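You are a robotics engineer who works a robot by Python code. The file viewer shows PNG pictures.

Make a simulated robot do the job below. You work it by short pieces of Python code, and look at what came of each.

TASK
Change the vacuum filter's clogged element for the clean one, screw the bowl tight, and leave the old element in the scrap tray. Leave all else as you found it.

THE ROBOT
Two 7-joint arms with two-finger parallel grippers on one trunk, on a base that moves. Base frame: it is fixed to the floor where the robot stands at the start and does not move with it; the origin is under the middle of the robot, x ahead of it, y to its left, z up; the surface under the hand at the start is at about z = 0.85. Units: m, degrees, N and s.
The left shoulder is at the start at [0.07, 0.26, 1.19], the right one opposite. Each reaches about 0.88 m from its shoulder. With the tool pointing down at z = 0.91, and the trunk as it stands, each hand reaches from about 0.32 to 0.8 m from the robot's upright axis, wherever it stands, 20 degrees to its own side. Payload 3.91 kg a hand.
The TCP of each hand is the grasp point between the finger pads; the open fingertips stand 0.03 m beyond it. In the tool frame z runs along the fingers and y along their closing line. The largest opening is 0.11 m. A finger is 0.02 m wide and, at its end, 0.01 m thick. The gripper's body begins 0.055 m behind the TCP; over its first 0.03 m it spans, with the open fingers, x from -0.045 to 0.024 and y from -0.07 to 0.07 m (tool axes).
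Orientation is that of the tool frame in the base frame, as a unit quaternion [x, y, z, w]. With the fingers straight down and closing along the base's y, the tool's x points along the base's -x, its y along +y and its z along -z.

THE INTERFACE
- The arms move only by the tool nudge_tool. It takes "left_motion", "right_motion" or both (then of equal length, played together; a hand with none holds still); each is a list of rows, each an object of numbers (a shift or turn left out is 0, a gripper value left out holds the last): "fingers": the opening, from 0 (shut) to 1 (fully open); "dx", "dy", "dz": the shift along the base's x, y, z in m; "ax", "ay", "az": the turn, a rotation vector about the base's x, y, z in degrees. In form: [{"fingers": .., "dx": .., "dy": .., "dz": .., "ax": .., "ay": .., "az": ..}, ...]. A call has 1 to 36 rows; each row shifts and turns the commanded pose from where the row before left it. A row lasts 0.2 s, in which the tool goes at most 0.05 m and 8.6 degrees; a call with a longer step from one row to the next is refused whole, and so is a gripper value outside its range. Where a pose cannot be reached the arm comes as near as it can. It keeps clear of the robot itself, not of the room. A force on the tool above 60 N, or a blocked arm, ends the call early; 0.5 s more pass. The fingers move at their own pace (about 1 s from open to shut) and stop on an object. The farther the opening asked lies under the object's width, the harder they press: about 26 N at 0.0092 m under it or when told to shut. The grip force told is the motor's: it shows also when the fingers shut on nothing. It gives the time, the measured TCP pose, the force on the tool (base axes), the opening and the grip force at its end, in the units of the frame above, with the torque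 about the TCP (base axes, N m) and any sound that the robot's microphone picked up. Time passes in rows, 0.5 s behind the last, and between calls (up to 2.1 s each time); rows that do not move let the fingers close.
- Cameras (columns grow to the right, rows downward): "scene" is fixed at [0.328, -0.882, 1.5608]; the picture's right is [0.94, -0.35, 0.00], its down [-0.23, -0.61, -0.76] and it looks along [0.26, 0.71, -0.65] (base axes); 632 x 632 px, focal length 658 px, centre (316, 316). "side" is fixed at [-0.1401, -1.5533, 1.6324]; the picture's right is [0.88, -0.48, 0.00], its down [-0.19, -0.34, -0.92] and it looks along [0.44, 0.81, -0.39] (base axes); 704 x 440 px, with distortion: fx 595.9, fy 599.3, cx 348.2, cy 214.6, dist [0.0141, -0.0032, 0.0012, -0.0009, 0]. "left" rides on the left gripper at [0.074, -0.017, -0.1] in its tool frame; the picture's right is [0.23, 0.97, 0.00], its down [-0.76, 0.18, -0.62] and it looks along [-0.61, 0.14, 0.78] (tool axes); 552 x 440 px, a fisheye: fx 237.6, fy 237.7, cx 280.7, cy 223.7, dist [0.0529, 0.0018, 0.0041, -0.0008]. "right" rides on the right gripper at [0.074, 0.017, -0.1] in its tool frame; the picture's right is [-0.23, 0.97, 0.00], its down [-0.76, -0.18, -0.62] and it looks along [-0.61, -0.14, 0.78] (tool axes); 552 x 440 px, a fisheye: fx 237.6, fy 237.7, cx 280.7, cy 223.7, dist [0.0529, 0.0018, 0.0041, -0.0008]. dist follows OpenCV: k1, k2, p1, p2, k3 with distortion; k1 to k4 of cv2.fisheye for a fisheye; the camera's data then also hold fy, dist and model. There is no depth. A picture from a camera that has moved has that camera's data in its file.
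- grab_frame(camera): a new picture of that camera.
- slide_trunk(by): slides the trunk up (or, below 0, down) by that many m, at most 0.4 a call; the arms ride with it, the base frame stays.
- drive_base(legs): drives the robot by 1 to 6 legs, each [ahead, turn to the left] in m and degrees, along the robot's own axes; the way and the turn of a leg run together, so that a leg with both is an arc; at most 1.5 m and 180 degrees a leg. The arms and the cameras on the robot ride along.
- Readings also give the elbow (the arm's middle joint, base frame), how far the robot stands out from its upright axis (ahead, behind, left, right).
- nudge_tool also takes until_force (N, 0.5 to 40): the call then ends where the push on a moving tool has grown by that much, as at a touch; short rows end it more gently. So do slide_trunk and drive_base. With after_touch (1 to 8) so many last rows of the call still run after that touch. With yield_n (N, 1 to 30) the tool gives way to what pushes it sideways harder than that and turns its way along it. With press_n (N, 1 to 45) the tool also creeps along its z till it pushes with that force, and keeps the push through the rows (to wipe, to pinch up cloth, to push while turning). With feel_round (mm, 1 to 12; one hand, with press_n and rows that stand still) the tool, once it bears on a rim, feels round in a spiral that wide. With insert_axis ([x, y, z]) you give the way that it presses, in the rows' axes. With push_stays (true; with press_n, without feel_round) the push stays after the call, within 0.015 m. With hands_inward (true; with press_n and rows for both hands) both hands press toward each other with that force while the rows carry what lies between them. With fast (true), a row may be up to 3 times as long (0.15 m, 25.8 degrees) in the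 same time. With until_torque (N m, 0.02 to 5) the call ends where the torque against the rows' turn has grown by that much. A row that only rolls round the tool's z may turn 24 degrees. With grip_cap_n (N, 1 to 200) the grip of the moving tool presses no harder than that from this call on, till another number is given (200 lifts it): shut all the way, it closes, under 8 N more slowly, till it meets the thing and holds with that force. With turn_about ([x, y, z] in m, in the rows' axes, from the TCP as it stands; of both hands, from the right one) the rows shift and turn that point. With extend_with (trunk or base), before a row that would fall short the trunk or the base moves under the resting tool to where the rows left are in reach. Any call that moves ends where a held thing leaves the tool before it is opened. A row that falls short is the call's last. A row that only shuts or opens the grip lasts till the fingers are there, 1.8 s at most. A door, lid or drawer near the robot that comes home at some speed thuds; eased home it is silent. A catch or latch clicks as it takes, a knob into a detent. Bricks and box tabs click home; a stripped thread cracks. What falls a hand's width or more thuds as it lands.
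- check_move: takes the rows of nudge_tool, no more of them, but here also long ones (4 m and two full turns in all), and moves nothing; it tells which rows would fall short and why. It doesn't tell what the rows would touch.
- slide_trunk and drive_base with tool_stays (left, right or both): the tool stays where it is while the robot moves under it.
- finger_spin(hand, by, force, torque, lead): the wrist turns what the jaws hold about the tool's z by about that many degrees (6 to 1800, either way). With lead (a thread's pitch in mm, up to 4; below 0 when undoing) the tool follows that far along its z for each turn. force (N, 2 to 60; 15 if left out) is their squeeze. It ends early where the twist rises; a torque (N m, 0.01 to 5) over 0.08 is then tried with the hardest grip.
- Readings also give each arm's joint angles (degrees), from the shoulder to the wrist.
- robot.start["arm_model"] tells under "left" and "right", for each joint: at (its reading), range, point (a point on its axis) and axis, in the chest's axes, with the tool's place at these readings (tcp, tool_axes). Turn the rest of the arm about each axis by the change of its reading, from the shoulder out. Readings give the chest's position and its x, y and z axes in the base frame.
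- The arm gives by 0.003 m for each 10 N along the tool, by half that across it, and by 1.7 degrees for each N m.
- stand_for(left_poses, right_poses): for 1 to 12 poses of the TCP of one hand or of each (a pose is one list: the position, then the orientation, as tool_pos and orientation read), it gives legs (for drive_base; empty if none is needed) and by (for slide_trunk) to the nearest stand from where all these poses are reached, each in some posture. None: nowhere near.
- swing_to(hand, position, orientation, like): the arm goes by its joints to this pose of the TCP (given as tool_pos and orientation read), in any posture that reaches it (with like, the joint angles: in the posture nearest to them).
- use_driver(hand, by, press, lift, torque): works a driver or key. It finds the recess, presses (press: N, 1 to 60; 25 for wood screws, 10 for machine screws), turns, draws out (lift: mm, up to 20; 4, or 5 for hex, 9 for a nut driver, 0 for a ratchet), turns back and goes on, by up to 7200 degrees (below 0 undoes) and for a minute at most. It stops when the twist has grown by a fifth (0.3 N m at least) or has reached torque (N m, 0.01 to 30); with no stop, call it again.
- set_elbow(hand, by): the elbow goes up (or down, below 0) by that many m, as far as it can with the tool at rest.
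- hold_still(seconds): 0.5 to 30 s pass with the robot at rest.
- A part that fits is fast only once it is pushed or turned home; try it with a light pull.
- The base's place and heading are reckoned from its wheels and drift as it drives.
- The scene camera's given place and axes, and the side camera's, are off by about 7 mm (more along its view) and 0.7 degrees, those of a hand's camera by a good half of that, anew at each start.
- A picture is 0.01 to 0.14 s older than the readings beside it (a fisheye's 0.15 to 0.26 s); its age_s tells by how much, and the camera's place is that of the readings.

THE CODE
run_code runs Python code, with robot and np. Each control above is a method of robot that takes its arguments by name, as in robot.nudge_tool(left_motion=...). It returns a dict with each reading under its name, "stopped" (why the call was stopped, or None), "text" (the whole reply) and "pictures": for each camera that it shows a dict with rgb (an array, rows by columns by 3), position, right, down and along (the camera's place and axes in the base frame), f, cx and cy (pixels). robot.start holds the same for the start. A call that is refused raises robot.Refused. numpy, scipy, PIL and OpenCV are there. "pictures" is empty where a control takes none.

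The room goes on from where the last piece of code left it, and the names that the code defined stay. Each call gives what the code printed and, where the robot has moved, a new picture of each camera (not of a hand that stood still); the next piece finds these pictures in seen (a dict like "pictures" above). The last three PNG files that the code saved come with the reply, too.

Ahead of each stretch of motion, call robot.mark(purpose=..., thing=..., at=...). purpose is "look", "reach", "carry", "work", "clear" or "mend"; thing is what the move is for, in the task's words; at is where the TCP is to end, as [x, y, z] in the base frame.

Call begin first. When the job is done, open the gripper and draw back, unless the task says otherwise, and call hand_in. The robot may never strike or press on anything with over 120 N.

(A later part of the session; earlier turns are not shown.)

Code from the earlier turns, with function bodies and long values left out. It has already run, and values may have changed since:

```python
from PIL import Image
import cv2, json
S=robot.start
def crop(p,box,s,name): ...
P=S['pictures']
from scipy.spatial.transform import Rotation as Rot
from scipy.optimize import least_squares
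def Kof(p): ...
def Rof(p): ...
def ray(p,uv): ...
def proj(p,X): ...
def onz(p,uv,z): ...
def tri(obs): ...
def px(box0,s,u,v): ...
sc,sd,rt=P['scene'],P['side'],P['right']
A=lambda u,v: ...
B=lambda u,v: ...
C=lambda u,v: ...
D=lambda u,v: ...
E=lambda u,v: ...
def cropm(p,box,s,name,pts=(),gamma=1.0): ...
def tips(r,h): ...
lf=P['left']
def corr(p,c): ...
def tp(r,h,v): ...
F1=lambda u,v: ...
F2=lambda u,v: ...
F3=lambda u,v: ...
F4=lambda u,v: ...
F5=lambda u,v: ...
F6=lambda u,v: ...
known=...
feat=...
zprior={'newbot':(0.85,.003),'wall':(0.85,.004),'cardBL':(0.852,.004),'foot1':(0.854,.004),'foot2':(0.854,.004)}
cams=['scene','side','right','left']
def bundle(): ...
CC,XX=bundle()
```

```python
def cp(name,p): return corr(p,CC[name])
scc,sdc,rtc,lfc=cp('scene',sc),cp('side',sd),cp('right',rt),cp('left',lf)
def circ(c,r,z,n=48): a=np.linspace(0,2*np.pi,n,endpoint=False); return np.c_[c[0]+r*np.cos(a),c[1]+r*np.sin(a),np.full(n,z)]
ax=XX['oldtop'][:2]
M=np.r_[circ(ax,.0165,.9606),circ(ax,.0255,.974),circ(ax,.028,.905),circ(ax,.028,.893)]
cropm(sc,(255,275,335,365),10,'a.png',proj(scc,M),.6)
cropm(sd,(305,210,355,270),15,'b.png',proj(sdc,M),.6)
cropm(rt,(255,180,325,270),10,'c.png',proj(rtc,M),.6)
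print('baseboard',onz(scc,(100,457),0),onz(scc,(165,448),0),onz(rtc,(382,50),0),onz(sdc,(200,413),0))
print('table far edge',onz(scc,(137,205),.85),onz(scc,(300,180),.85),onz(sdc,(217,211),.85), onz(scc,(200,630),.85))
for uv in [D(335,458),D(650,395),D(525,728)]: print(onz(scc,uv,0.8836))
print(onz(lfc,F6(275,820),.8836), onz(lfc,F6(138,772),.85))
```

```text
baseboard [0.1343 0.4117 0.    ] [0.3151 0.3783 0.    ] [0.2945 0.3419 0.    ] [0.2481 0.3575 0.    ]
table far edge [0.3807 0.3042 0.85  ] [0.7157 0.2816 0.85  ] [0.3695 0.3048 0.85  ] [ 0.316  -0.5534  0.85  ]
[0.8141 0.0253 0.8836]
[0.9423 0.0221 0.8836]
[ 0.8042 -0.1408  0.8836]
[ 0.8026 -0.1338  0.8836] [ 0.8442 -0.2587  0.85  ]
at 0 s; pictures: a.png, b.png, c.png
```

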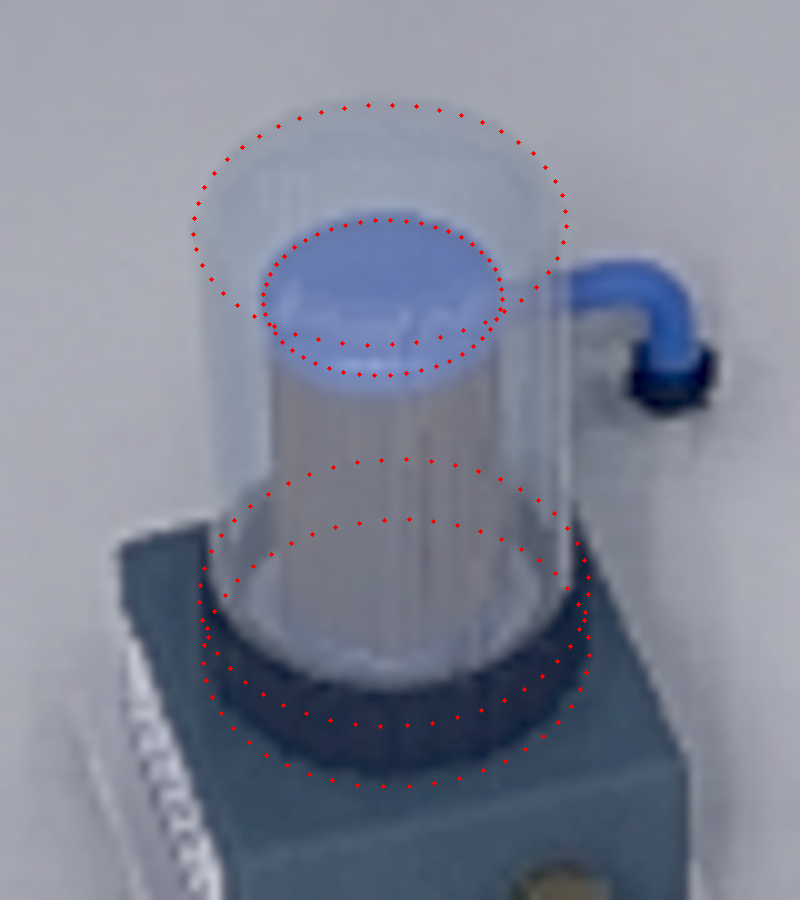

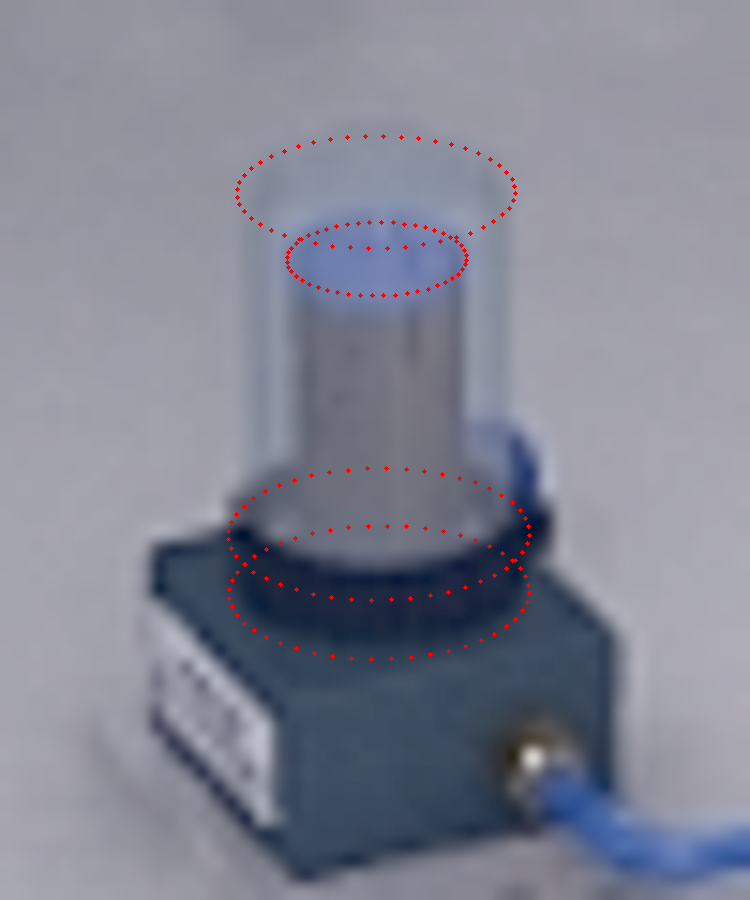

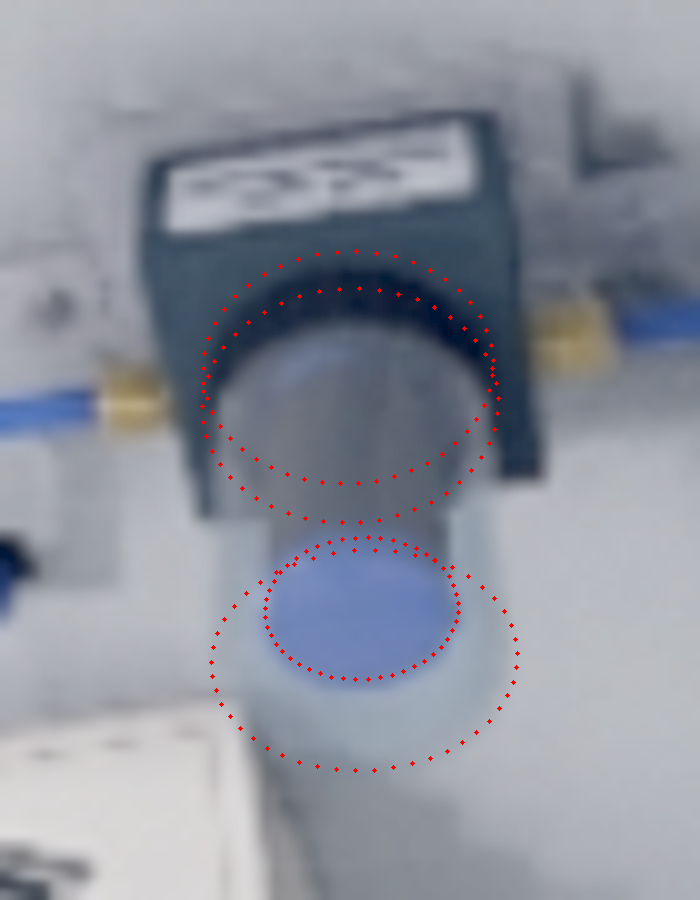

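```python
R0=Rot.from_quat([0,1,0,0])
def ori(yaw,tilt=0): return Rot.from_euler('z',yaw,degrees=True)*Rot.from_euler('y',-tilt,degrees=True)*R0
def row(dp,dR=None,f=None):
    r=dict(dx=float(dp[0]),dy=float(dp[1]),dz=float(dp[2]))
    if dR is not None:
        v=dR.as_rotvec(degrees=True); r.update(ax=float(v[0]),ay=float(v[1]),az=float(v[2]))
    if f is not None: r['fingers']=float(f)
    return r
def longrows(p0,R_0,poses):
    rows=[]
    for p,R in poses:
        rows.append(row(np.array(p)-p0,R*R_0.inv())); p0=np.array(p); R_0=R
    return rows
pl=np.array(S['left_tool_pos']); Rl=Rot.from_quat(S['left_orientation'])
for tilt in (0,20,30,40,50):
    for name,p,yaw in [('new',[.832,.218,.885],-3),('tray',[.86,-.04,.89],-21),('old',[.536,-.214,.94],-45)]:
        r=robot.check_move(left_motion=longrows(pl,Rl,[(p,ori(yaw,tilt))]))
        print(tilt,name,r['text'][:400].replace('\n',' | '))
```

```text
0 new left hand would fall short: row 1 (row 1: joint 3 at its end (1 is at the shoulder); short by 0.155 m and 2.0 degrees; no clear posture reaches the last pose from here; it does with the base 0.2 m ahead and 0.0 to the left; with extend_with the robot looks for a place from which the rows are in reach)
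0 tray left hand would fall short: row 1 (row 1: joint 3 at its end (1 is at the shoulder); short by 0.214 m and 17.0 degrees; no clear posture reaches the last pose from here; it does with the base 0.3 m ahead and 0.0 to the left; with extend_with the robot looks for a place from which the rows are in reach)
0 old left hand would fall short: row 1 (row 1: joint 2 at its end (1 is at the shoulder); short by 0.137 m and 18.0 degrees; no clear posture reaches the last pose from here; it does with the tool turned by [-21.0, -21.0, 0.0] degrees about the base axes; with extend_with the robot looks for a place from which the rows are in reach)
20 new left hand would fall short: row 1 (row 1: joint 3 at its end (1 is at the shoulder); short by 0.08 m and 7.0 degrees; no clear posture reaches the last pose from here; it does with the base 0.1 m ahead and 0.0 to the left; with extend_with the robot looks for a place from which the rows are in reach)
20 tray left hand would fall short: row 1 (row 1: joint 3 at its end (1 is at the shoulder); short by 0.184 m and 20.0 degrees; no clear posture reaches the last pose from here; it does with the base 0.2 m ahead and 0.0 to the left; with extend_with the robot looks for a place from which the rows are in reach)
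20 old left hand would fall short: row 1 (row 1: joint 2 at its end (1 is at the shoulder); short by 0.011 m and 1.0 degrees; no clear posture reaches the last pose from here; it does with the base 0.1 m ahead and 0.0 to the left and the trunk moved by 0.15; it does with the tool turned by [-10.0, 10.0, -5.0] degrees about the base axes; with extend_with the robot looks for a place from which the rows ar
30 new every row is in reach
30 tray left hand would fall short: row 1 (row 1: joint 3 at its end (1 is at the shoulder); short by 0.152 m and 20.0 degrees; no clear posture reaches the last pose from here; it does with the base 0.2 m ahead and 0.0 to the left; with extend_with the robot looks for a place from which the rows are in reach)
30 old every row is in reach
40 new every row is in reach
40 tray left hand would fall short: row 1 (row 1: joint 3 at its end (1 is at the shoulder); short by 0.108 m and 18.0 degrees; no clear posture reaches the last pose from here; it does with the base 0.1 m ahead and 0.0 to the left and the trunk moved by -0.15; with extend_with the robot looks for a place from which the rows are in reach)
40 old every row is in reach
50 new every row is in reach
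50 tray left hand would fall short: row 1 (row 1: joint 3 at its end (1 is at the shoulder); short by 0.062 m and 12.0 degrees; no clear posture reaches the last pose from here; it does with the base 0.1 m ahead and 0.0 to the left; with extend_with the robot looks for a place from which the rows are in reach)
50 old every row is in reach
at 0 s; pictures: scene, side
```

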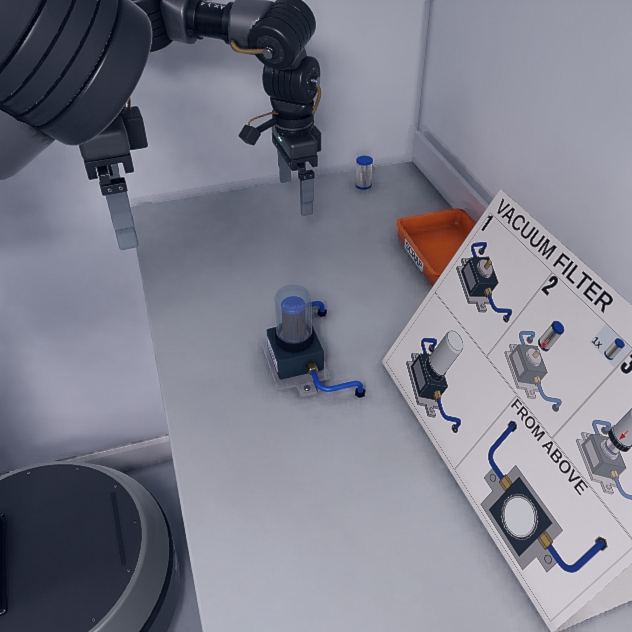

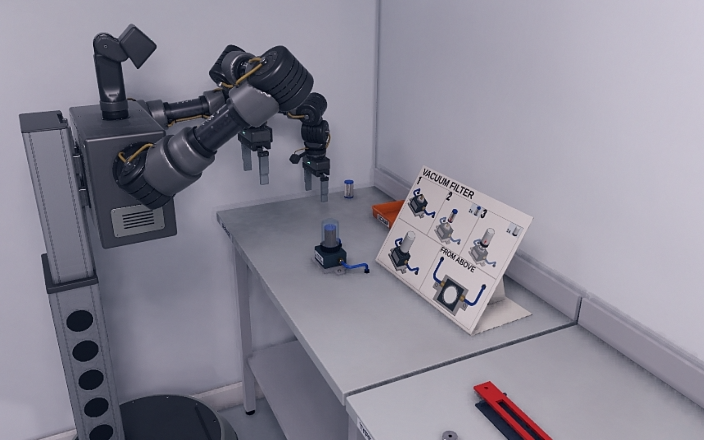

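```python
cropm(sd,(90,200,400,440),3,'a.png',(),.55)
cropm(rt,(60,0,520,200),3,'b.png',(),.7)
cropm(sc,(0,400,260,632),3,'c.png',(),.55)
AM=S['arm_model']
def fk(h,q):
    m=AM[h]; R=np.eye(3); t=np.zeros(3); pts=[]
    for i in range(7):
        a=np.array(m['axis'][i]); a=a/np.linalg.norm(a); p=np.array(m['point'][i])
        pts.append(R@p+t)
        Ri=Rot.from_rotvec(a*np.radians(q[i]-m['at'][i])).as_matrix()
        t=R@(p-Ri@p)+t; R=R@Ri
    return R@np.array(m['tcp'])+t, R@np.array(m['tool_axes']).T, np.array(pts)
def ik(h,p,Rt,q0,chest=(0,0,1.19),w=1e-4):
    lo,hi=np.array(AM[h]['range']).T; Rt=Rt.as_matrix(); p=np.array(p)-chest
    def res(q):
        t,R,_=fk(h,q)
        return np.r_[t-p,0.2*Rot.from_matrix(R@Rt.T).as_rotvec(),w*np.radians(q-q0)]
    s=least_squares(res,np.clip(q0,lo+2.1,hi-2.1),bounds=(lo+2,hi-2))
    t,R,pts=fk(h,s.x)
    return s.x,np.linalg.norm(res(s.x)[:6]),pts+chest
ql=np.array(S['left_joint angles']); qr=np.array(S['right_joint angles'])
for bx in (0,.05,.1):
  for tz in (0,-.1):
    for tilt in (30,45):
        out=[]
        for name,p,yaw in [('new',[.832,.218,.885],-3),('tray',[.85,-.03,.89],-21),('old',[.536,-.214,.94],-45)]:
            q,e,pts=ik('left',p,ori(yaw,tilt),ql,np.array([bx,0,1.19+tz]))
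            out.append(f"{name} e={e:.3f} q4={q[3]:.0f}")
        print(bx,tz,tilt,out)
```

```text
0 0 30 ['new e=0.003 q4=13', 'tray e=0.055 q4=12', 'old e=0.000 q4=70']
0 0 45 ['new e=0.000 q4=45', 'tray e=0.027 q4=11', 'old e=0.000 q4=84']
0 -0.1 30 ['new e=0.000 q4=20', 'tray e=0.046 q4=14', 'old e=0.000 q4=70']
0 -0.1 45 ['new e=0.000 q4=51', 'tray e=0.014 q4=12', 'old e=0.000 q4=85']
0.05 0 30 ['new e=0.000 q4=48', 'tray e=0.019 q4=14', 'old e=0.000 q4=80']
0.05 0 45 ['new e=0.000 q4=66', 'tray e=0.000 q4=29', 'old e=0.000 q4=92']
0.05 -0.1 30 ['new e=0.000 q4=50', 'tray e=0.012 q4=16', 'old e=0.000 q4=81']
0.05 -0.1 45 ['new e=0.000 q4=71', 'tray e=0.000 q4=39', 'old e=0.000 q4=94']
0.1 0 30 ['new e=0.000 q4=68', 'tray e=0.000 q4=30', 'old e=0.000 q4=89']
0.1 0 45 ['new e=0.000 q4=81', 'tray e=0.000 q4=56', 'old e=0.000 q4=99']
0.1 -0.1 30 ['new e=0.000 q4=71', 'tray e=0.000 q4=35', 'old e=0.000 q4=90']
0.1 -0.1 45 ['new e=0.000 q4=86', 'tray e=0.000 q4=61', 'old e=0.000 q4=101']
at 0 s; pictures: a.png, b.png, c.png
```

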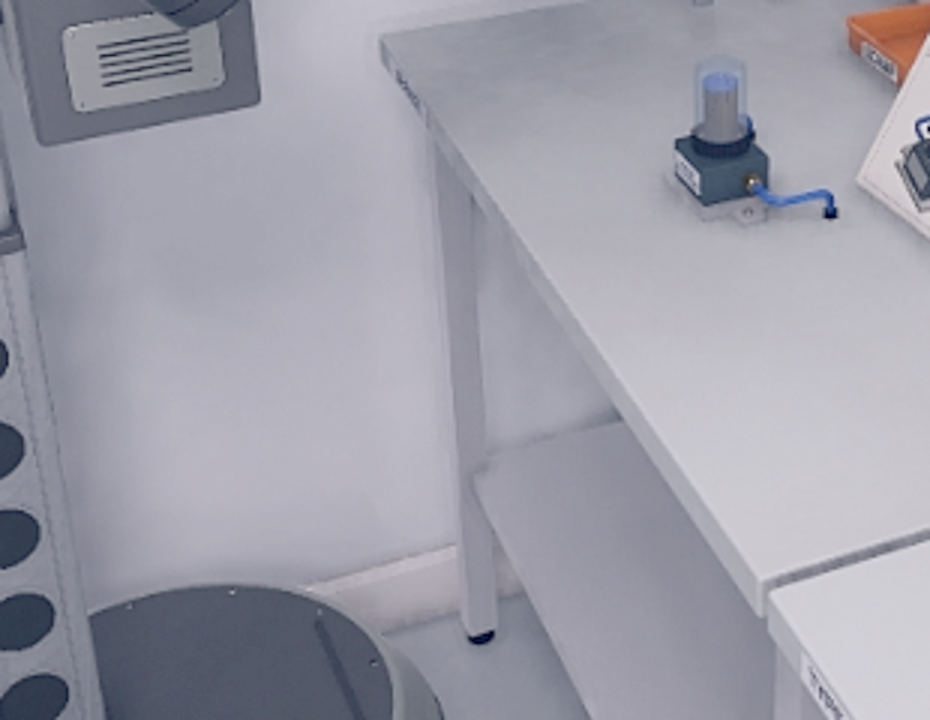

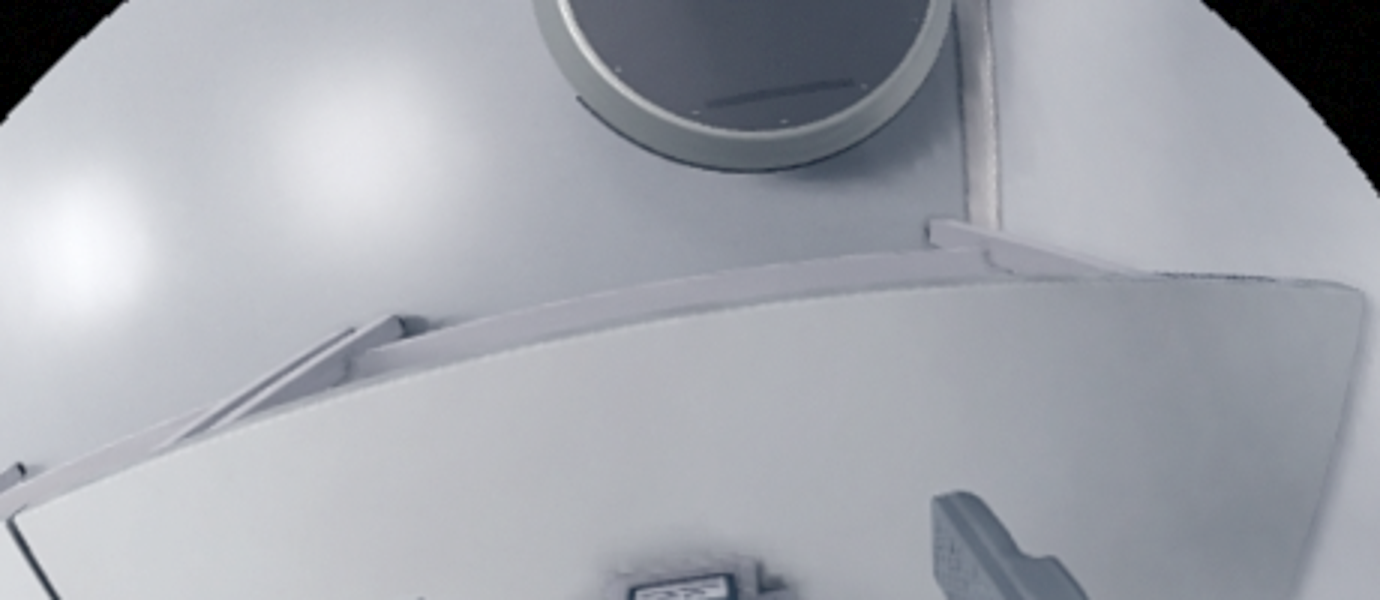

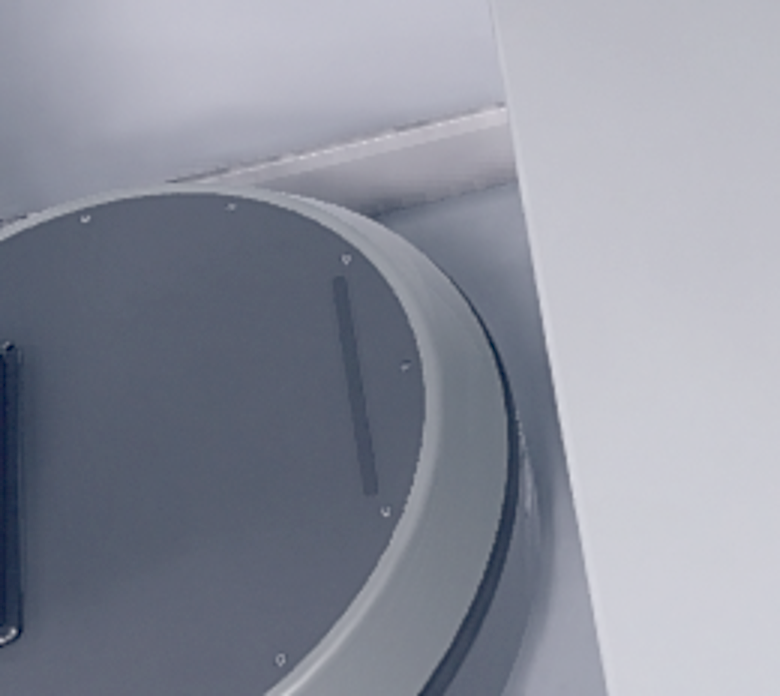

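```python
G1=lambda u,v:px((90,200),3,u,v);G2=lambda u,v:px((60,0),3,u,v);G3=lambda u,v:px((0,400),3,u,v)
print('leg foot',onz(sdc,G1(480,640),0),onz(rtc,G2(932,230),0),onz(rtc,G2(400,320),0))
X,e=tri([(sdc,G1(478,478)),(rtc,G2(985,250))]); print('shelf corner',X,e)
for uv in [(985,250),(750,268),(600,293),(365,352)]: print('shelf',onz(rtc,G2(*uv),X[2]))
print('table edge',[onz(rtc,G2(*uv),.85) for uv in [(1362,292),(900,290),(500,352)]])
print('table left edge',[onz(rtc,G2(*uv),.85) for uv in [(1362,292),(1335,440),(1298,590)]])
print('base front',tri([(scc,G3(405,365)),(rtc,G2(865,86))]),tri([(scc,G3(386,511)),(rtc,G2(784,121))]))
for z in (.1,.2,.3): print(onz(rtc,G2(750,172),z))
print('baseboard',onz(scc,G3(400,210),0),onz(scc,G3(510,183),0),onz(rtc,G2(957,50),0),onz(rtc,G2(968,210),0))
print('table left edge, left cam',[onz(lfc,uv,.85) for uv in [(519,66),(470,160),(420,238)]])
```

```text
leg foot [ 0.4192  0.2643 -0.    ] [0.4228 0.2648 0.    ] [ 0.3713 -0.661   0.    ]
shelf corner [0.4258 0.2486 0.262 ] [array([-0.3,  0. ]), array([-0. ,  0.2])]
shelf [0.4249 0.2488 0.262 ]
shelf [ 0.4037 -0.0792  0.262 ]
shelf [ 0.3929 -0.2807  0.262 ]
shelf [ 0.3753 -0.6265  0.262 ]
table edge [array([0.3659, 0.304 , 0.85  ]), array([ 0.3468, -0.0515,  0.85  ]), array([ 0.3341, -0.2797,  0.85  ])]
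table left edge [array([0.3659, 0.304 , 0.85  ]), array([0.4803, 0.3042, 0.85  ]), array([0.62  , 0.3088, 0.85  ])]
base front (array([ 0.1813,  0.1941, -0.0363]), [array([-4.6,  1.4]), array([0.4, 2.4])]) (array([0.1865, 0.0395, 0.0058]), [array([ 9.6, -4.5]), array([-1.7, -4.8])])
[ 0.2813 -0.0366  0.1   ]
[ 0.2798 -0.0481  0.2   ]
[ 0.2783 -0.0597  0.3   ]
baseboard [0.2168 0.335  0.    ] [0.3195 0.3295 0.    ] [0.1257 0.3463 0.    ] [0.3948 0.3333 0.    ]
table left edge, left cam [array([0.4945, 0.3028, 0.85  ]), array([0.6044, 0.2993, 0.85  ]), array([0.7148, 0.2994, 0.85  ])]
at 0 s; pictures: none, as the robot has not moved
```

```python
def family(h,p,Rt,chest=np.array([0,0,1.19]),q0=None):
    lo,hi=np.array(AM[h]['range']).T; Rm=Rt.as_matrix(); pp=np.array(p)-chest; out=[]
    q=np.array(ql if h=='left' else qr) if q0 is None else q0
    for j3 in range(-145,31,25):
        def res(x):
            qq=np.r_[x[:2],j3,x[2:]]; t,R,_=fk(h,qq)
            return np.r_[t-pp,0.2*Rot.from_matrix(R@Rm.T).as_rotvec()]
        idx=[0,1,3,4,5,6]
        s=least_squares(res,np.clip(q[idx],lo[idx]+1,hi[idx]-1),bounds=(lo[idx],hi[idx]))
        qq=np.r_[s.x[:2],j3,s.x[2:]]
        if np.linalg.norm(s.fun)<1e-3: out.append((qq,fk(h,qq)[2][3]+chest)); q=qq
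    return out
for name,p,yaw,tilt in [('tray',[.835,-.025,.9],-20,55),('tray',[.835,-.025,.9],-20,50),('new',[.825,.215,.895],25,45),('new',[.825,.215,.895],35,50),('new',[.825,.215,.895],35,45),('old',[.536,-.214,.945],-30,50)]:
    print(name,yaw,tilt)
    for q,e in family('left',p,ori(yaw,tilt)): print('   ',np.round(q),e)
r=robot.check_move(left_motion=longrows(pl,Rl,[([.536,-.214,1.0],ori(-30,50))]))
print({k:v for k,v in r.items() if k!='pictures'})
```

```text
tray -20 55
    [  83.  -16. -145.   22.  -14.    3.  144.] [0.4239 0.1413 1.1225]
    [  80.  -14. -120.   18.  -20.   -1.  119.] [0.4217 0.1414 1.1117]
    [ 77. -14. -95.  14. -22.  -7.  94.] [0.4196 0.1391 1.1057]
    [ 73. -12. -70.  17. -21. -17.  69.] [0.4215 0.1529 1.0957]
    [ 68. -12. -45.  21. -15. -27.  43.] [0.4166 0.1609 1.0719]
    [ 63. -16. -20.  25.  -4. -33.  13.] [0.4045 0.147  1.0512]
    [ 62. -22.   5.  24.   7. -32. -17.] [0.3958 0.1214 1.0537]
tray -20 50
new 25 45
    [  89.   -5. -145.   31.  -44.    0.  170.] [0.4446 0.2074 1.1613]
    [  86.   -2. -120.   26.  -49.  -15.  150.] [0.4448 0.2202 1.1468]
    [ 82.   2. -95.  27. -48. -32. 131.] [0.4448 0.2435 1.1334]
    [ 75.   6. -70.  33. -40. -50. 109.] [0.4388 0.2726 1.1017]
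    [ 63.   6. -45.  43. -14. -65.  70.] [0.4178 0.2774 1.0393]
    [ 59.  -7. -20.  38.  33. -58.  12.] [0.405  0.2034 1.0212]
    [ 64. -15.   5.  29.  46. -40. -14.] [0.4112 0.1644 1.0546]
    [ 69. -19.  30.  26.  49. -23. -33.] [0.4181 0.1526 1.084 ]
new 35 50
    [ 80.  -9. -95.   6. -43. -34. 130.] [0.4322 0.1707 1.1209]
    [ 74.   2. -70.  29. -32. -59. 110.] [0.4368 0.2456 1.0941]
    [ 62.  -2. -45.  35.  19. -66.  50.] [0.4135 0.2274 1.0323]
    [ 65. -13. -20.  19.  42. -46.  18.] [0.4157 0.1675 1.064 ]
new 35 45
    [ 77.  -2. -70.  16. -37. -51. 111.] [0.4398 0.2159 1.1176]
    [ 65.   0. -45.  34.   1. -68.  65.] [0.422  0.2407 1.0498]
    [ 68. -12. -20.  17.  37. -51.  21.] [0.4215 0.1727 1.0772]
old -30 50
    [ 85. -16. -95.  82. -60. -49. 145.] [0.4229 0.125  1.156 ]
    [ 64. -14. -70.  82. -61. -68. 115.] [0.398  0.1374 1.044 ]
{'stopped': None, 'text': 'left hand would fall short: row 1 (row 1: the arm would meet the other arm; short by 0.018 m and 3.0 degrees; the last pose is in reach with the trunk moved by 0.05 m; with extend_with the robot looks for a place from which the rows are in reach)', 'left hand would fall short': 'row 1 (row 1: the arm would meet the other arm; short by 0.018 m and 3.0 degrees; the last pose is in reach with the trunk moved by 0.05 m; with extend_with the robot looks for a place from which the rows are in reach)'}
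at 0 s; pictures: scene, side
```

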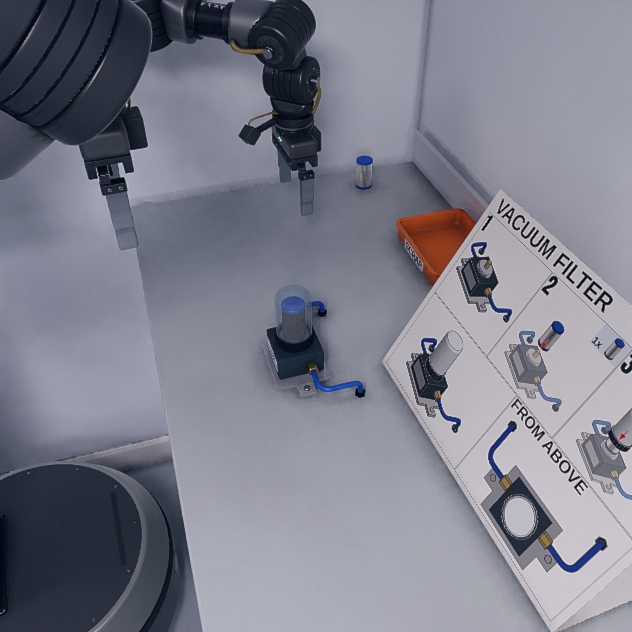

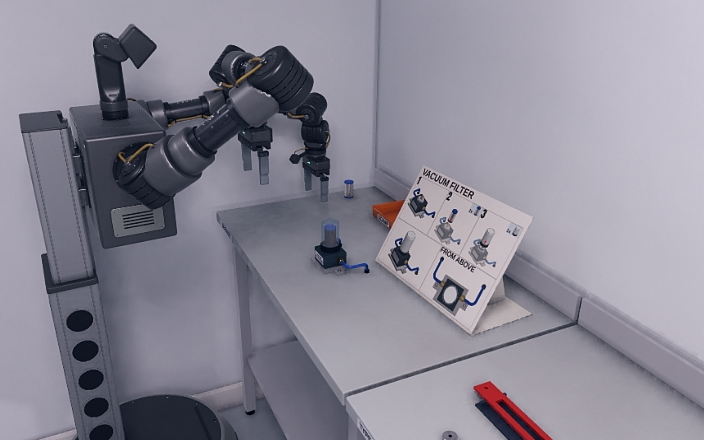

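```python
def fam(h,p,Rt,cpos,cyaw,j3s=range(-145,-20,25)):
    Rc=Rot.from_euler('z',cyaw,degrees=True); lo,hi=np.array(AM[h]['range']).T
    pp=Rc.inv().apply(np.array(p)-cpos); Rm=(Rc.inv()*Rt).as_matrix(); out=[]
    idx=[0,1,3,4,5,6]
    for j3 in j3s:
        q=np.array([85,0,0,50,-40,0,130.]) if h=='left' else np.array([100,20,0,90,-70,20,-100.])
        def res(x):
            qq=np.r_[x[:2],j3,x[2:]]; t,R,_=fk(h,qq)
            return np.r_[t-pp,0.2*Rot.from_matrix(R@Rm.T).as_rotvec()]
        s=least_squares(res,q[idx],bounds=(lo[idx],hi[idx]))
        qq=np.r_[s.x[:2],j3,s.x[2:]]
        if np.linalg.norm(s.fun)<1e-3: out.append((qq,Rc.apply(fk(h,qq)[2][3])+cpos))
    return out
for cy in (-12,):
  for name,p,yaw,tilt in [('tray',[.845,-.04,.895],-20,45),('tray',[.845,-.04,.895],-20,40),('new',[.828,.214,.89],45,45),('new',[.828,.214,.89],35,35),('new',[.828,.214,.89],25,30),('new',[.828,.214,.89],45,40),('old',[.536,-.214,.945],-30,45),('old',[.536,-.214,.945],-45,35),('old',[.536,-.214,1.0],-45,45)]:
    print(cy,name,yaw,tilt)
    for q,e in fam('left',p,ori(yaw,tilt),np.array([0,0,1.19]),cy): print('   ',np.round(q),e)
  for z in (.945,1.06):
    print('bowl',z)
    for q,e in fam('right',[.536,-.214,z],ori(0,0),np.array([0,0,1.19]),cy): print('   ',np.round(q),e)
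```

```text
-12 tray -20 45
    [  93.   -0. -145.   42.  -20.    2.  150.] [0.4888 0.141  1.1825]
    [  87.    4. -120.   39.  -31.   -5.  127.] [0.4922 0.1609 1.1574]
    [ 81.   6. -95.  36. -37. -16. 106.] [0.491  0.173  1.1292]
    [ 74.   7. -70.  36. -37. -29.  84.] [0.4857 0.1807 1.0972]
    [ 66.   5. -45.  39. -32. -42.  60.] [0.4729 0.1799 1.0573]
-12 tray -20 40
    [  91.   -3. -145.   35.  -24.   11.  148.] [0.4843 0.1268 1.1733]
    [  87.   -1. -120.   28.  -36.    4.  125.] [0.4844 0.1322 1.1522]
    [ 82.  -0. -95.  22. -42.  -8. 102.] [0.4822 0.1315 1.1365]
    [ 78.   1. -70.  22. -42. -23.  82.] [0.4827 0.1427 1.1208]
    [ 71.   2. -45.  28. -36. -40.  61.] [0.4785 0.1574 1.0877]
-12 new 45 45
    [  86.    7. -120.   27.  -65.  -20.  172.] [0.4952 0.1819 1.1483]
    [ 82.  11. -95.  27. -65. -40. 158.] [0.4967 0.2062 1.1369]
    [ 76.  16. -70.  33. -60. -61. 142.] [0.4935 0.2387 1.1102]
    [ 63.  19. -45.  48. -32. -82. 106.] [0.4713 0.2688 1.0433]
-12 new 35 35
    [  90.   14. -120.   36.  -61.  -10.  165.] [0.5013 0.2259 1.1729]
    [ 84.  17. -95.  33. -65. -28. 150.] [0.5    0.2405 1.151 ]
    [ 78.  19. -70.  34. -64. -48. 135.] [0.4958 0.2584 1.1245]
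    [ 69.  20. -45.  40. -56. -67. 117.] [0.4846 0.2738 1.0818]
-12 new 25 30
    [  91.   18. -120.   40.  -58.   -4.  155.] [0.5018 0.2513 1.1826]
    [ 85.  20. -95.  36. -64. -21. 140.] [0.4999 0.2619 1.1568]
    [ 79.  21. -70.  34. -65. -39. 126.] [0.4957 0.2731 1.13  ]
    [ 71.  21. -45.  38. -61. -58. 110.] [0.487  0.2825 1.0933]
-12 new 45 40
    [  86.    6. -120.   20.  -65.  -12.  167.] [0.4933 0.1722 1.1463]
    [ 83.  10. -95.  20. -65. -34. 154.] [0.4961 0.1934 1.1422]
    [ 78.  14. -70.  27. -61. -55. 141.] [0.4958 0.2278 1.1229]
    [ 68.  17. -45.  40. -47. -76. 118.] [0.4827 0.2579 1.0719]
-12 old -30 45
    [ 88.  -6. -95.  91. -74. -46. 164.] [0.4731 0.0953 1.1757]
-12 old -45 35
    [ 107.   -7. -120.   92.  -43.  -16.  157.] [0.4589 0.0926 1.2857]
    [ 91.  -1. -95.  89. -65. -28. 143.] [0.4832 0.1222 1.193 ]
    [ 75.  -3. -70.  85. -82. -43. 131.] [0.4712 0.1188 1.102 ]
-12 old -45 45
    [ 113.   -5. -120.  100.  -40.  -25.  161.] [0.4519 0.1085 1.325 ]
    [ 96.   1. -95.  98. -62. -35. 147.] [0.487  0.1405 1.2256]
    [ 78.   0. -70.  95. -81. -47. 136.] [0.4814 0.1354 1.1246]
bowl 0.945
bowl 1.06
at 0 s; pictures: none, as the robot has not moved
```

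```python
Rc=Rot.from_euler('z',-12,degrees=True)
for yaw in (-12,-30,-45,-60,-90):
    for z in (.945,1.06):
        q,e,pts=ik('right',Rc.inv().apply(np.array([.536,-.214,z])),Rc.inv()*ori(yaw,0),qr)
        print(yaw,z,np.round(q),round(e,4),Rc.apply(pts[3]))
```

```text
-12 0.945 [ 121.   -2. -145.   93.  -33.   26. -170.] 0.0238 [ 0.3502 -0.3074  1.3625]
-12 1.06 [ 134.   -1. -145.   93.  -31.   39. -170.] 0.0223 [ 0.3021 -0.3032  1.4352]
-30 0.945 [ 113.    5. -130.   87.  -53.   25. -170.] 0.0 [ 0.3621 -0.3492  1.319 ]
-30 1.06 [ 126.    4. -131.   87.  -54.   38. -170.] 0.0 [ 0.324  -0.3361  1.399 ]
-45 0.945 [ 105.    9. -114.   84.  -70.   17. -162.] 0.0 [ 0.3689 -0.373   1.2766]
-45 1.06 [ 117.    8. -113.   82.  -76.   29. -165.] 0.0 [ 0.3439 -0.3633  1.3529]
-60 0.945 [ 104.    9. -112.   83.  -72.   16. -148.] 0.0 [ 0.3695 -0.375   1.2713]
-60 1.06 [ 116.    8. -111.   81.  -78.   28. -150.] 0.0 [ 0.3458 -0.365   1.348 ]
-90 0.945 [ 102.    9. -109.   82.  -75.   14. -119.] 0.0 [ 0.3707 -0.3781  1.2616]
-90 1.06 [ 115.    9. -107.   81.  -81.   26. -122.] 0.0 [ 0.3491 -0.3678  1.3391]
at 0 s; pictures: none, as the robot has not moved
```

```python
def show(r,keys=None):
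    print(r['text'])
robot.mark(purpose='reach',thing="vacuum filter's bowl",at=[0.295,-0.252,1.159])
r=robot.drive_base(legs=[[0,-12]]); show(r); r1=r
```

```text
time_s: 1.3
left_tool_pos: [0.6592, -0.0283, 0.9515]
left_orientation: [0.108, 0.994, 0.0, 0.0]
left_wrist_force: [0.3, -0.3, 0.1]
left_moment: [0.03, 0.03, 0.03]
left_width: 0.1101
left_finger_force: 0.1
left_joint angles: [97.8, 1.1, -105.8, 47.3, -83.7, 16.2, 136.1]
left_elbow: [0.4888, 0.1364, 1.2319]
right_tool_pos: [0.2942, -0.2518, 1.1604]
right_orientation: [0.108, 0.994, 0.001, 0.001]
right_wrist_force: [-0.2, -0.1, 0.1]
right_moment: [-0.02, 0.01, -0.01]
right_width: 0.1101
right_finger_force: 0.2
right_joint angles: [132.3, 32.0, -86.7, 136.7, -78.8, 42.8, -159.8]
right_elbow: [0.2164, -0.4938, 1.4205]
trunk travel left (down, up): [-0.7, 0.24]
robot x, y, heading: [0.0013, 0.0006, -12.3]
stands out: [0.704, 0.284, 0.325, 0.497]
chest position: [0.0001, 0.0012, 1.1894]
chest axes: [[0.9767, -0.2145, -0.0006], [0.2145, 0.9767, -0.001], [0.0008, 0.0008, 1.0]]
at 1 s; pictures: scene, right, left, side
```

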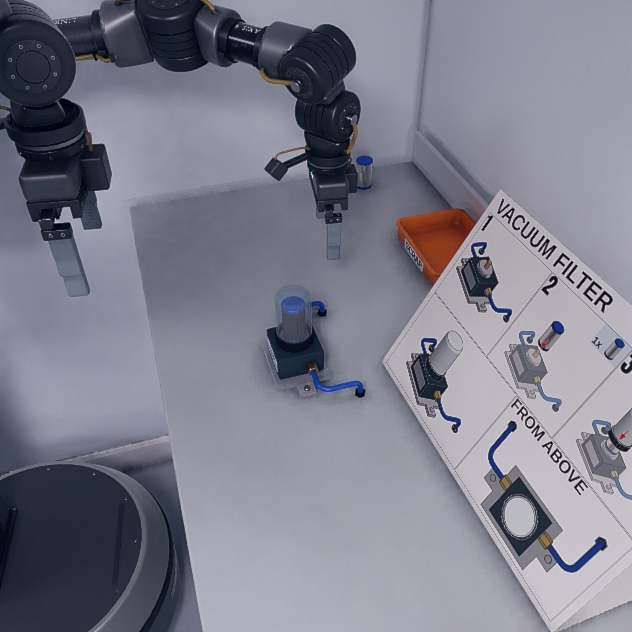

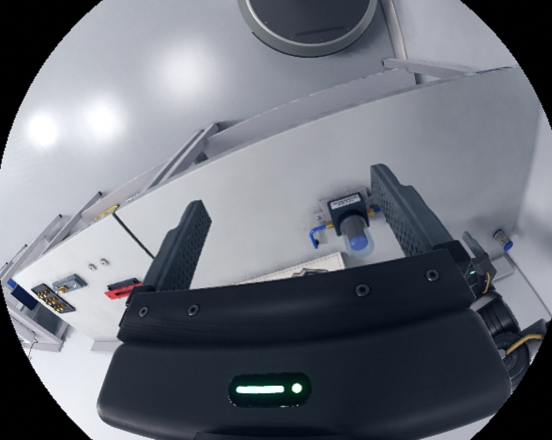

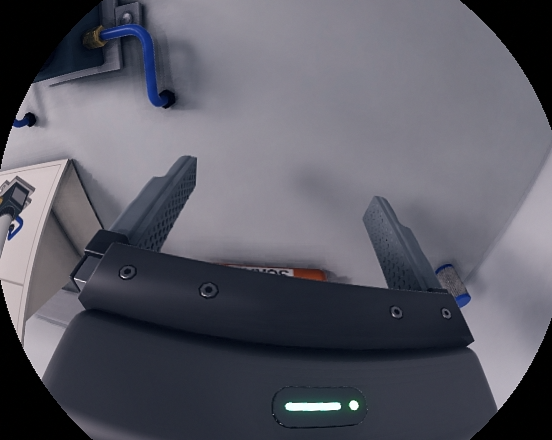

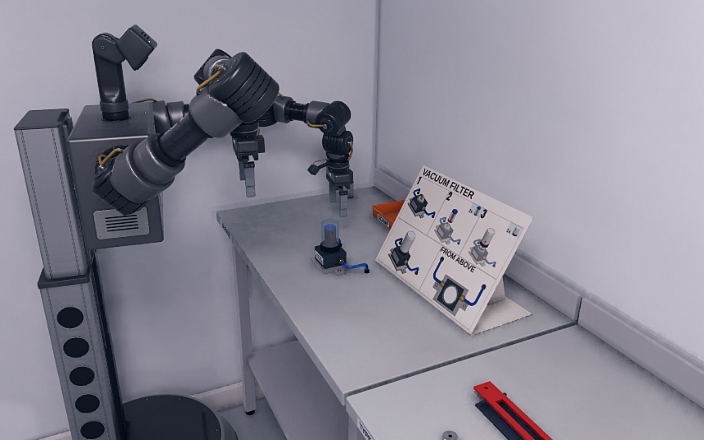

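```python
P1=dict(seen)
for k in ('left','right'): print({a:b for a,b in P1[k].items() if a!='rgb'})
pts=np.array(list(XX.values()))
cropm(P1['right'],(290,170,540,290),4,'a.png',proj(cp('right',P1['right']),pts),.7)
cropm(P1['left'],(0,0,200,200),5,'b.png',proj(cp('left',P1['left']),pts),.7)
cropm(P1['left'],(290,230,490,330),5,'c.png',proj(cp('left',P1['left']),pts),.7)
```

```text
{'position': array([ 0.5837, -0.0311,  1.0513]), 'right': array([-0.0132,  0.9999,  0.0008]), 'down': array([0.7817, 0.0098, 0.6236]), 'along': array([ 0.6236,  0.0088, -0.7818]), 'f': 237.6, 'cx': 280.7, 'cy': 223.7, 'fy': 237.7, 'dist': array([ 0.0529,  0.0018,  0.0041, -0.0008]), 'model': 'fisheye', 'age_s': 0.228}
{'position': array([ 0.2251, -0.2198,  1.2594]), 'right': array([0.4309, 0.9025, 0.0022]), 'down': array([ 0.7052, -0.3382,  0.6233]), 'along': array([ 0.5632, -0.2669, -0.782 ]), 'f': 237.6, 'cx': 280.7, 'cy': 223.7, 'fy': 237.7, 'dist': array([ 0.0529,  0.0018,  0.0041, -0.0008]), 'model': 'fisheye', 'age_s': 0.194}
at 1 s; pictures: a.png, b.png, c.png
```

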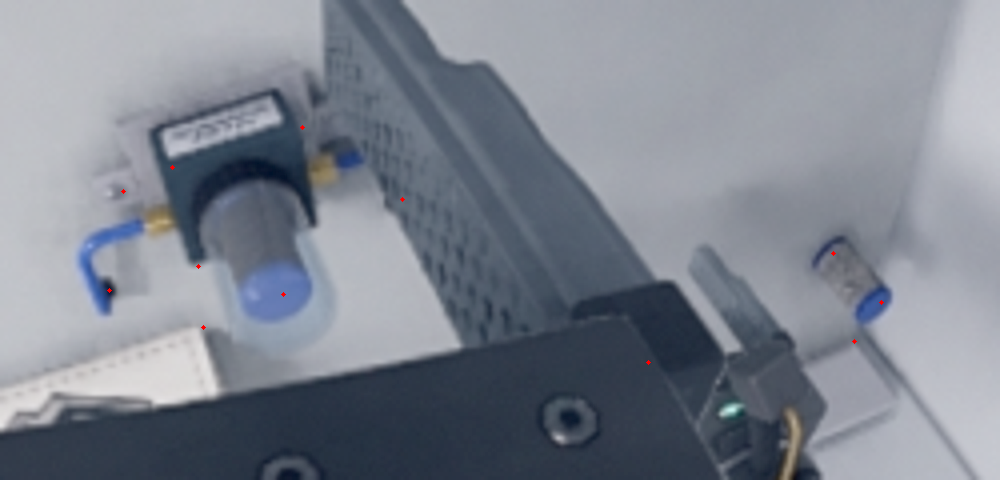

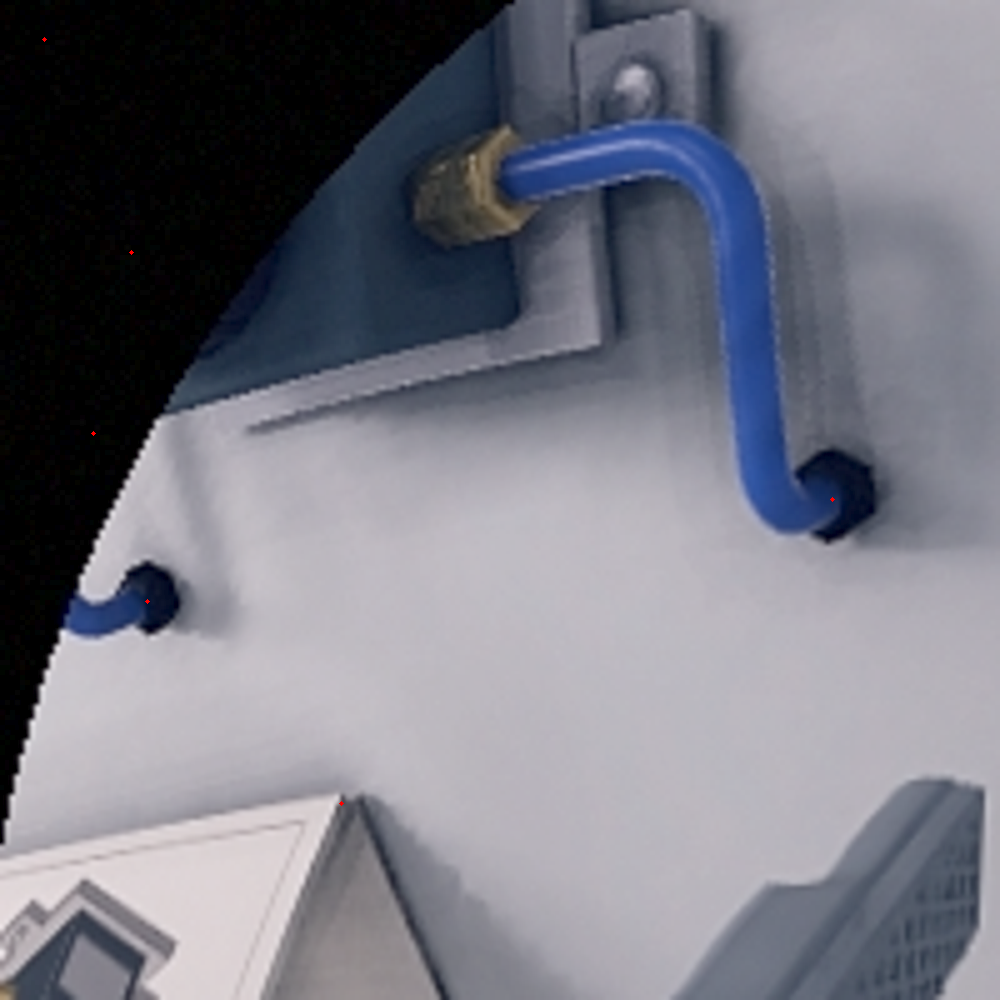

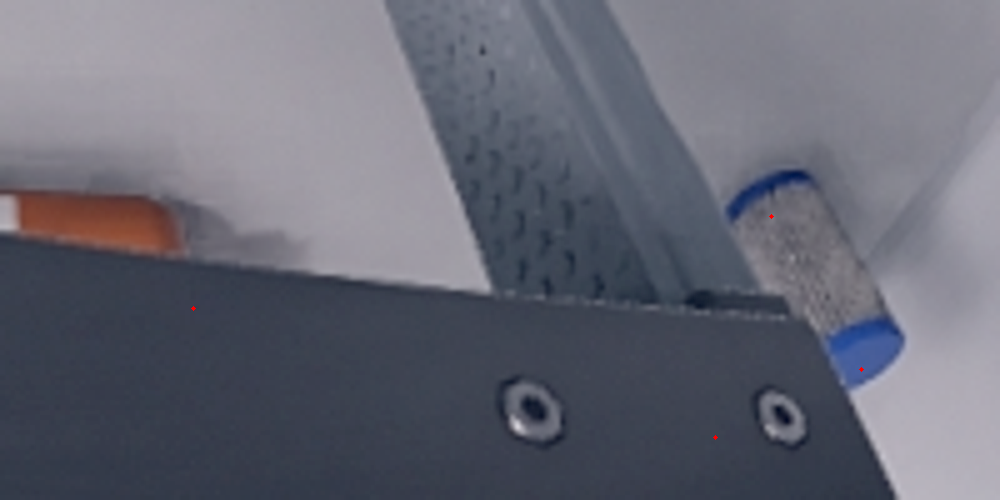

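```python
from scipy.interpolate import CubicSpline, PchipInterpolator
from scipy.spatial.transform import Slerp
def pose(r,h): return np.array(r[h+'_tool_pos'],float),Rot.from_quat(r[h+'_orientation'])
def plan(p0,R_0,wps,vmax=.04,amax=7.5,n=None):
    """smooth path through the waypoints [(p,R),...]; returns poses"""
    ps=np.array([p0]+[w[0] for w in wps],float); Rs=Rot.concatenate([R_0]+[w[1] for w in wps])
    d=[max(np.linalg.norm(ps[i+1]-ps[i])/vmax,np.degrees((Rs[i+1]*Rs[i].inv()).magnitude())/amax,1e-3) for i in range(len(wps))]
    s=np.r_[0,np.cumsum(d)]; f=PchipInterpolator(s,ps); sl=Slerp(s,Rs)
    N=n or int(np.ceil(s[-1]))+1
    while True:
        w=np.ones(N); 
        if N>=4: w[0]=w[-1]=.5
        u=np.clip(np.r_[0,np.cumsum(w)]/w.sum()*s[-1],0,s[-1])
        Pp=f(u); RR=sl(u)
        ok=np.linalg.norm(np.diff(Pp,axis=0),axis=1).max()<.049 and max(np.degrees((RR[i+1]*RR[i].inv()).magnitude()) for i in range(N))<8.5
        if ok or n: break
        N+=1
    return Pp,RR
def rows_of(Pp,RR,fing=None):
    N=len(Pp)-1; out=[]
    for i in range(N):
        f=None if fing is None else (fing(i,N) if callable(fing) else fing)
        out.append(row(Pp[i+1]-Pp[i],RR[i+1]*RR[i].inv(),f))
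    return out
def brief(r):
    print('stopped:',r['stopped'])
    for l in r['text'].split('\n'):
        if not l.startswith(('chest','trunk','robot x')): print(l)
p,R=pose(r1,'right')
goal=np.array([.536,-.2145,1.025])
Pp,RR=plan(p,R,[(goal+[-.06,-.01,.045],ori(-70)),(goal,ori(-100))])
rows=rows_of(Pp,RR,lambda i,N: 1-(1-.72)*min(1,(i+1)/8))
print(len(rows),robot.check_move(right_motion=rows)['text'])
robot.mark(purpose='reach',thing="vacuum filter's bowl",at=goal.tolist())
r=robot.nudge_tool(right_motion=rows); brief(r); r2=r
```

```text
13 every row is in reach
stopped: None
time_s: 4.4
left_tool_pos: [0.6585, -0.0293, 0.953]
left_orientation: [0.108, 0.994, 0.0, 0.0]
left_wrist_force: [0.0, 0.2, 0.2]
left_moment: [-0.02, -0.01, 0.03]
left_width: 0.1101
left_finger_force: 0.0
left_joint angles: [97.6, 1.1, -105.8, 47.3, -83.5, 16.2, 136.1]
left_elbow: [0.4888, 0.1364, 1.2319]
right_tool_pos: [0.5348, -0.214, 1.0235]
right_orientation: [0.766, 0.643, 0.0, 0.001]
right_wrist_force: [-1.1, 0.2, 0.5]
right_moment: [0.02, 0.01, 0.0]
right_width: 0.0789
right_finger_force: 0.1
right_joint angles: [115.8, 7.2, -117.3, 84.6, -68.8, 27.5, -105.9]
right_elbow: [0.3466, -0.3611, 1.3418]
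right joints allow a turn about the tool's z of: [280.0, -80.0]
stands out: [0.703, 0.284, 0.324, 0.355]
at 4 s; pictures: scene, right, side
```

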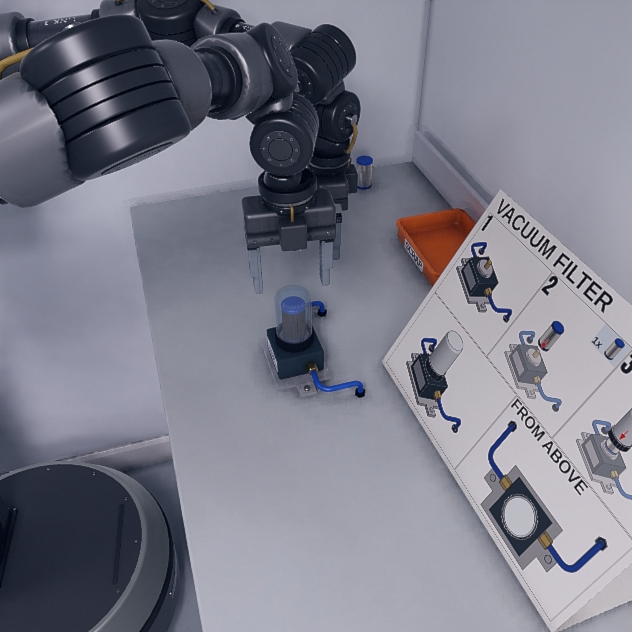

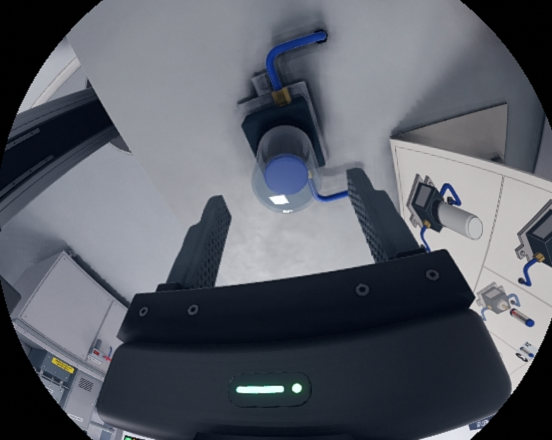

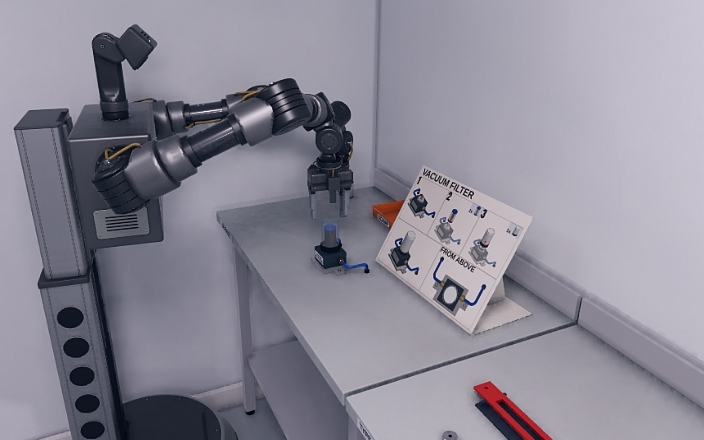

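```python
P2=dict(seen)
print({a:b for a,b in P2['right'].items() if a!='rgb'})
M=np.r_[circ(ax,.0165,.9606),circ(ax,.025,.976),circ(ax,.028,.897),np.array(list(XX.values()))]
cropm(P2['right'],(210,100,370,230),7,'a.png',np.r_[proj(cp('right',P2['right']),M),proj(cp('right',P2['right']),tips(r2,'right'))],.7)
cropm(P2['scene'],(240,240,350,330),9,'b.png',proj(scc,tips(r2,'right')),.7)
cropm(P2['side'],(300,180,360,250),13,'c.png',proj(sdc,tips(r2,'right')),.7)
```

```text
{'position': array([ 0.5655, -0.1446,  1.1237]), 'right': array([ 0.9193, -0.3936,  0.003 ]), 'down': array([-0.3087, -0.7164,  0.6256]), 'along': array([-0.2441, -0.5761, -0.7801]), 'f': 237.6, 'cx': 280.7, 'cy': 223.7, 'fy': 237.7, 'dist': array([ 0.0529,  0.0018,  0.0041, -0.0008]), 'model': 'fisheye', 'age_s': 0.177}
at 4 s; pictures: a.png, b.png, c.png
```

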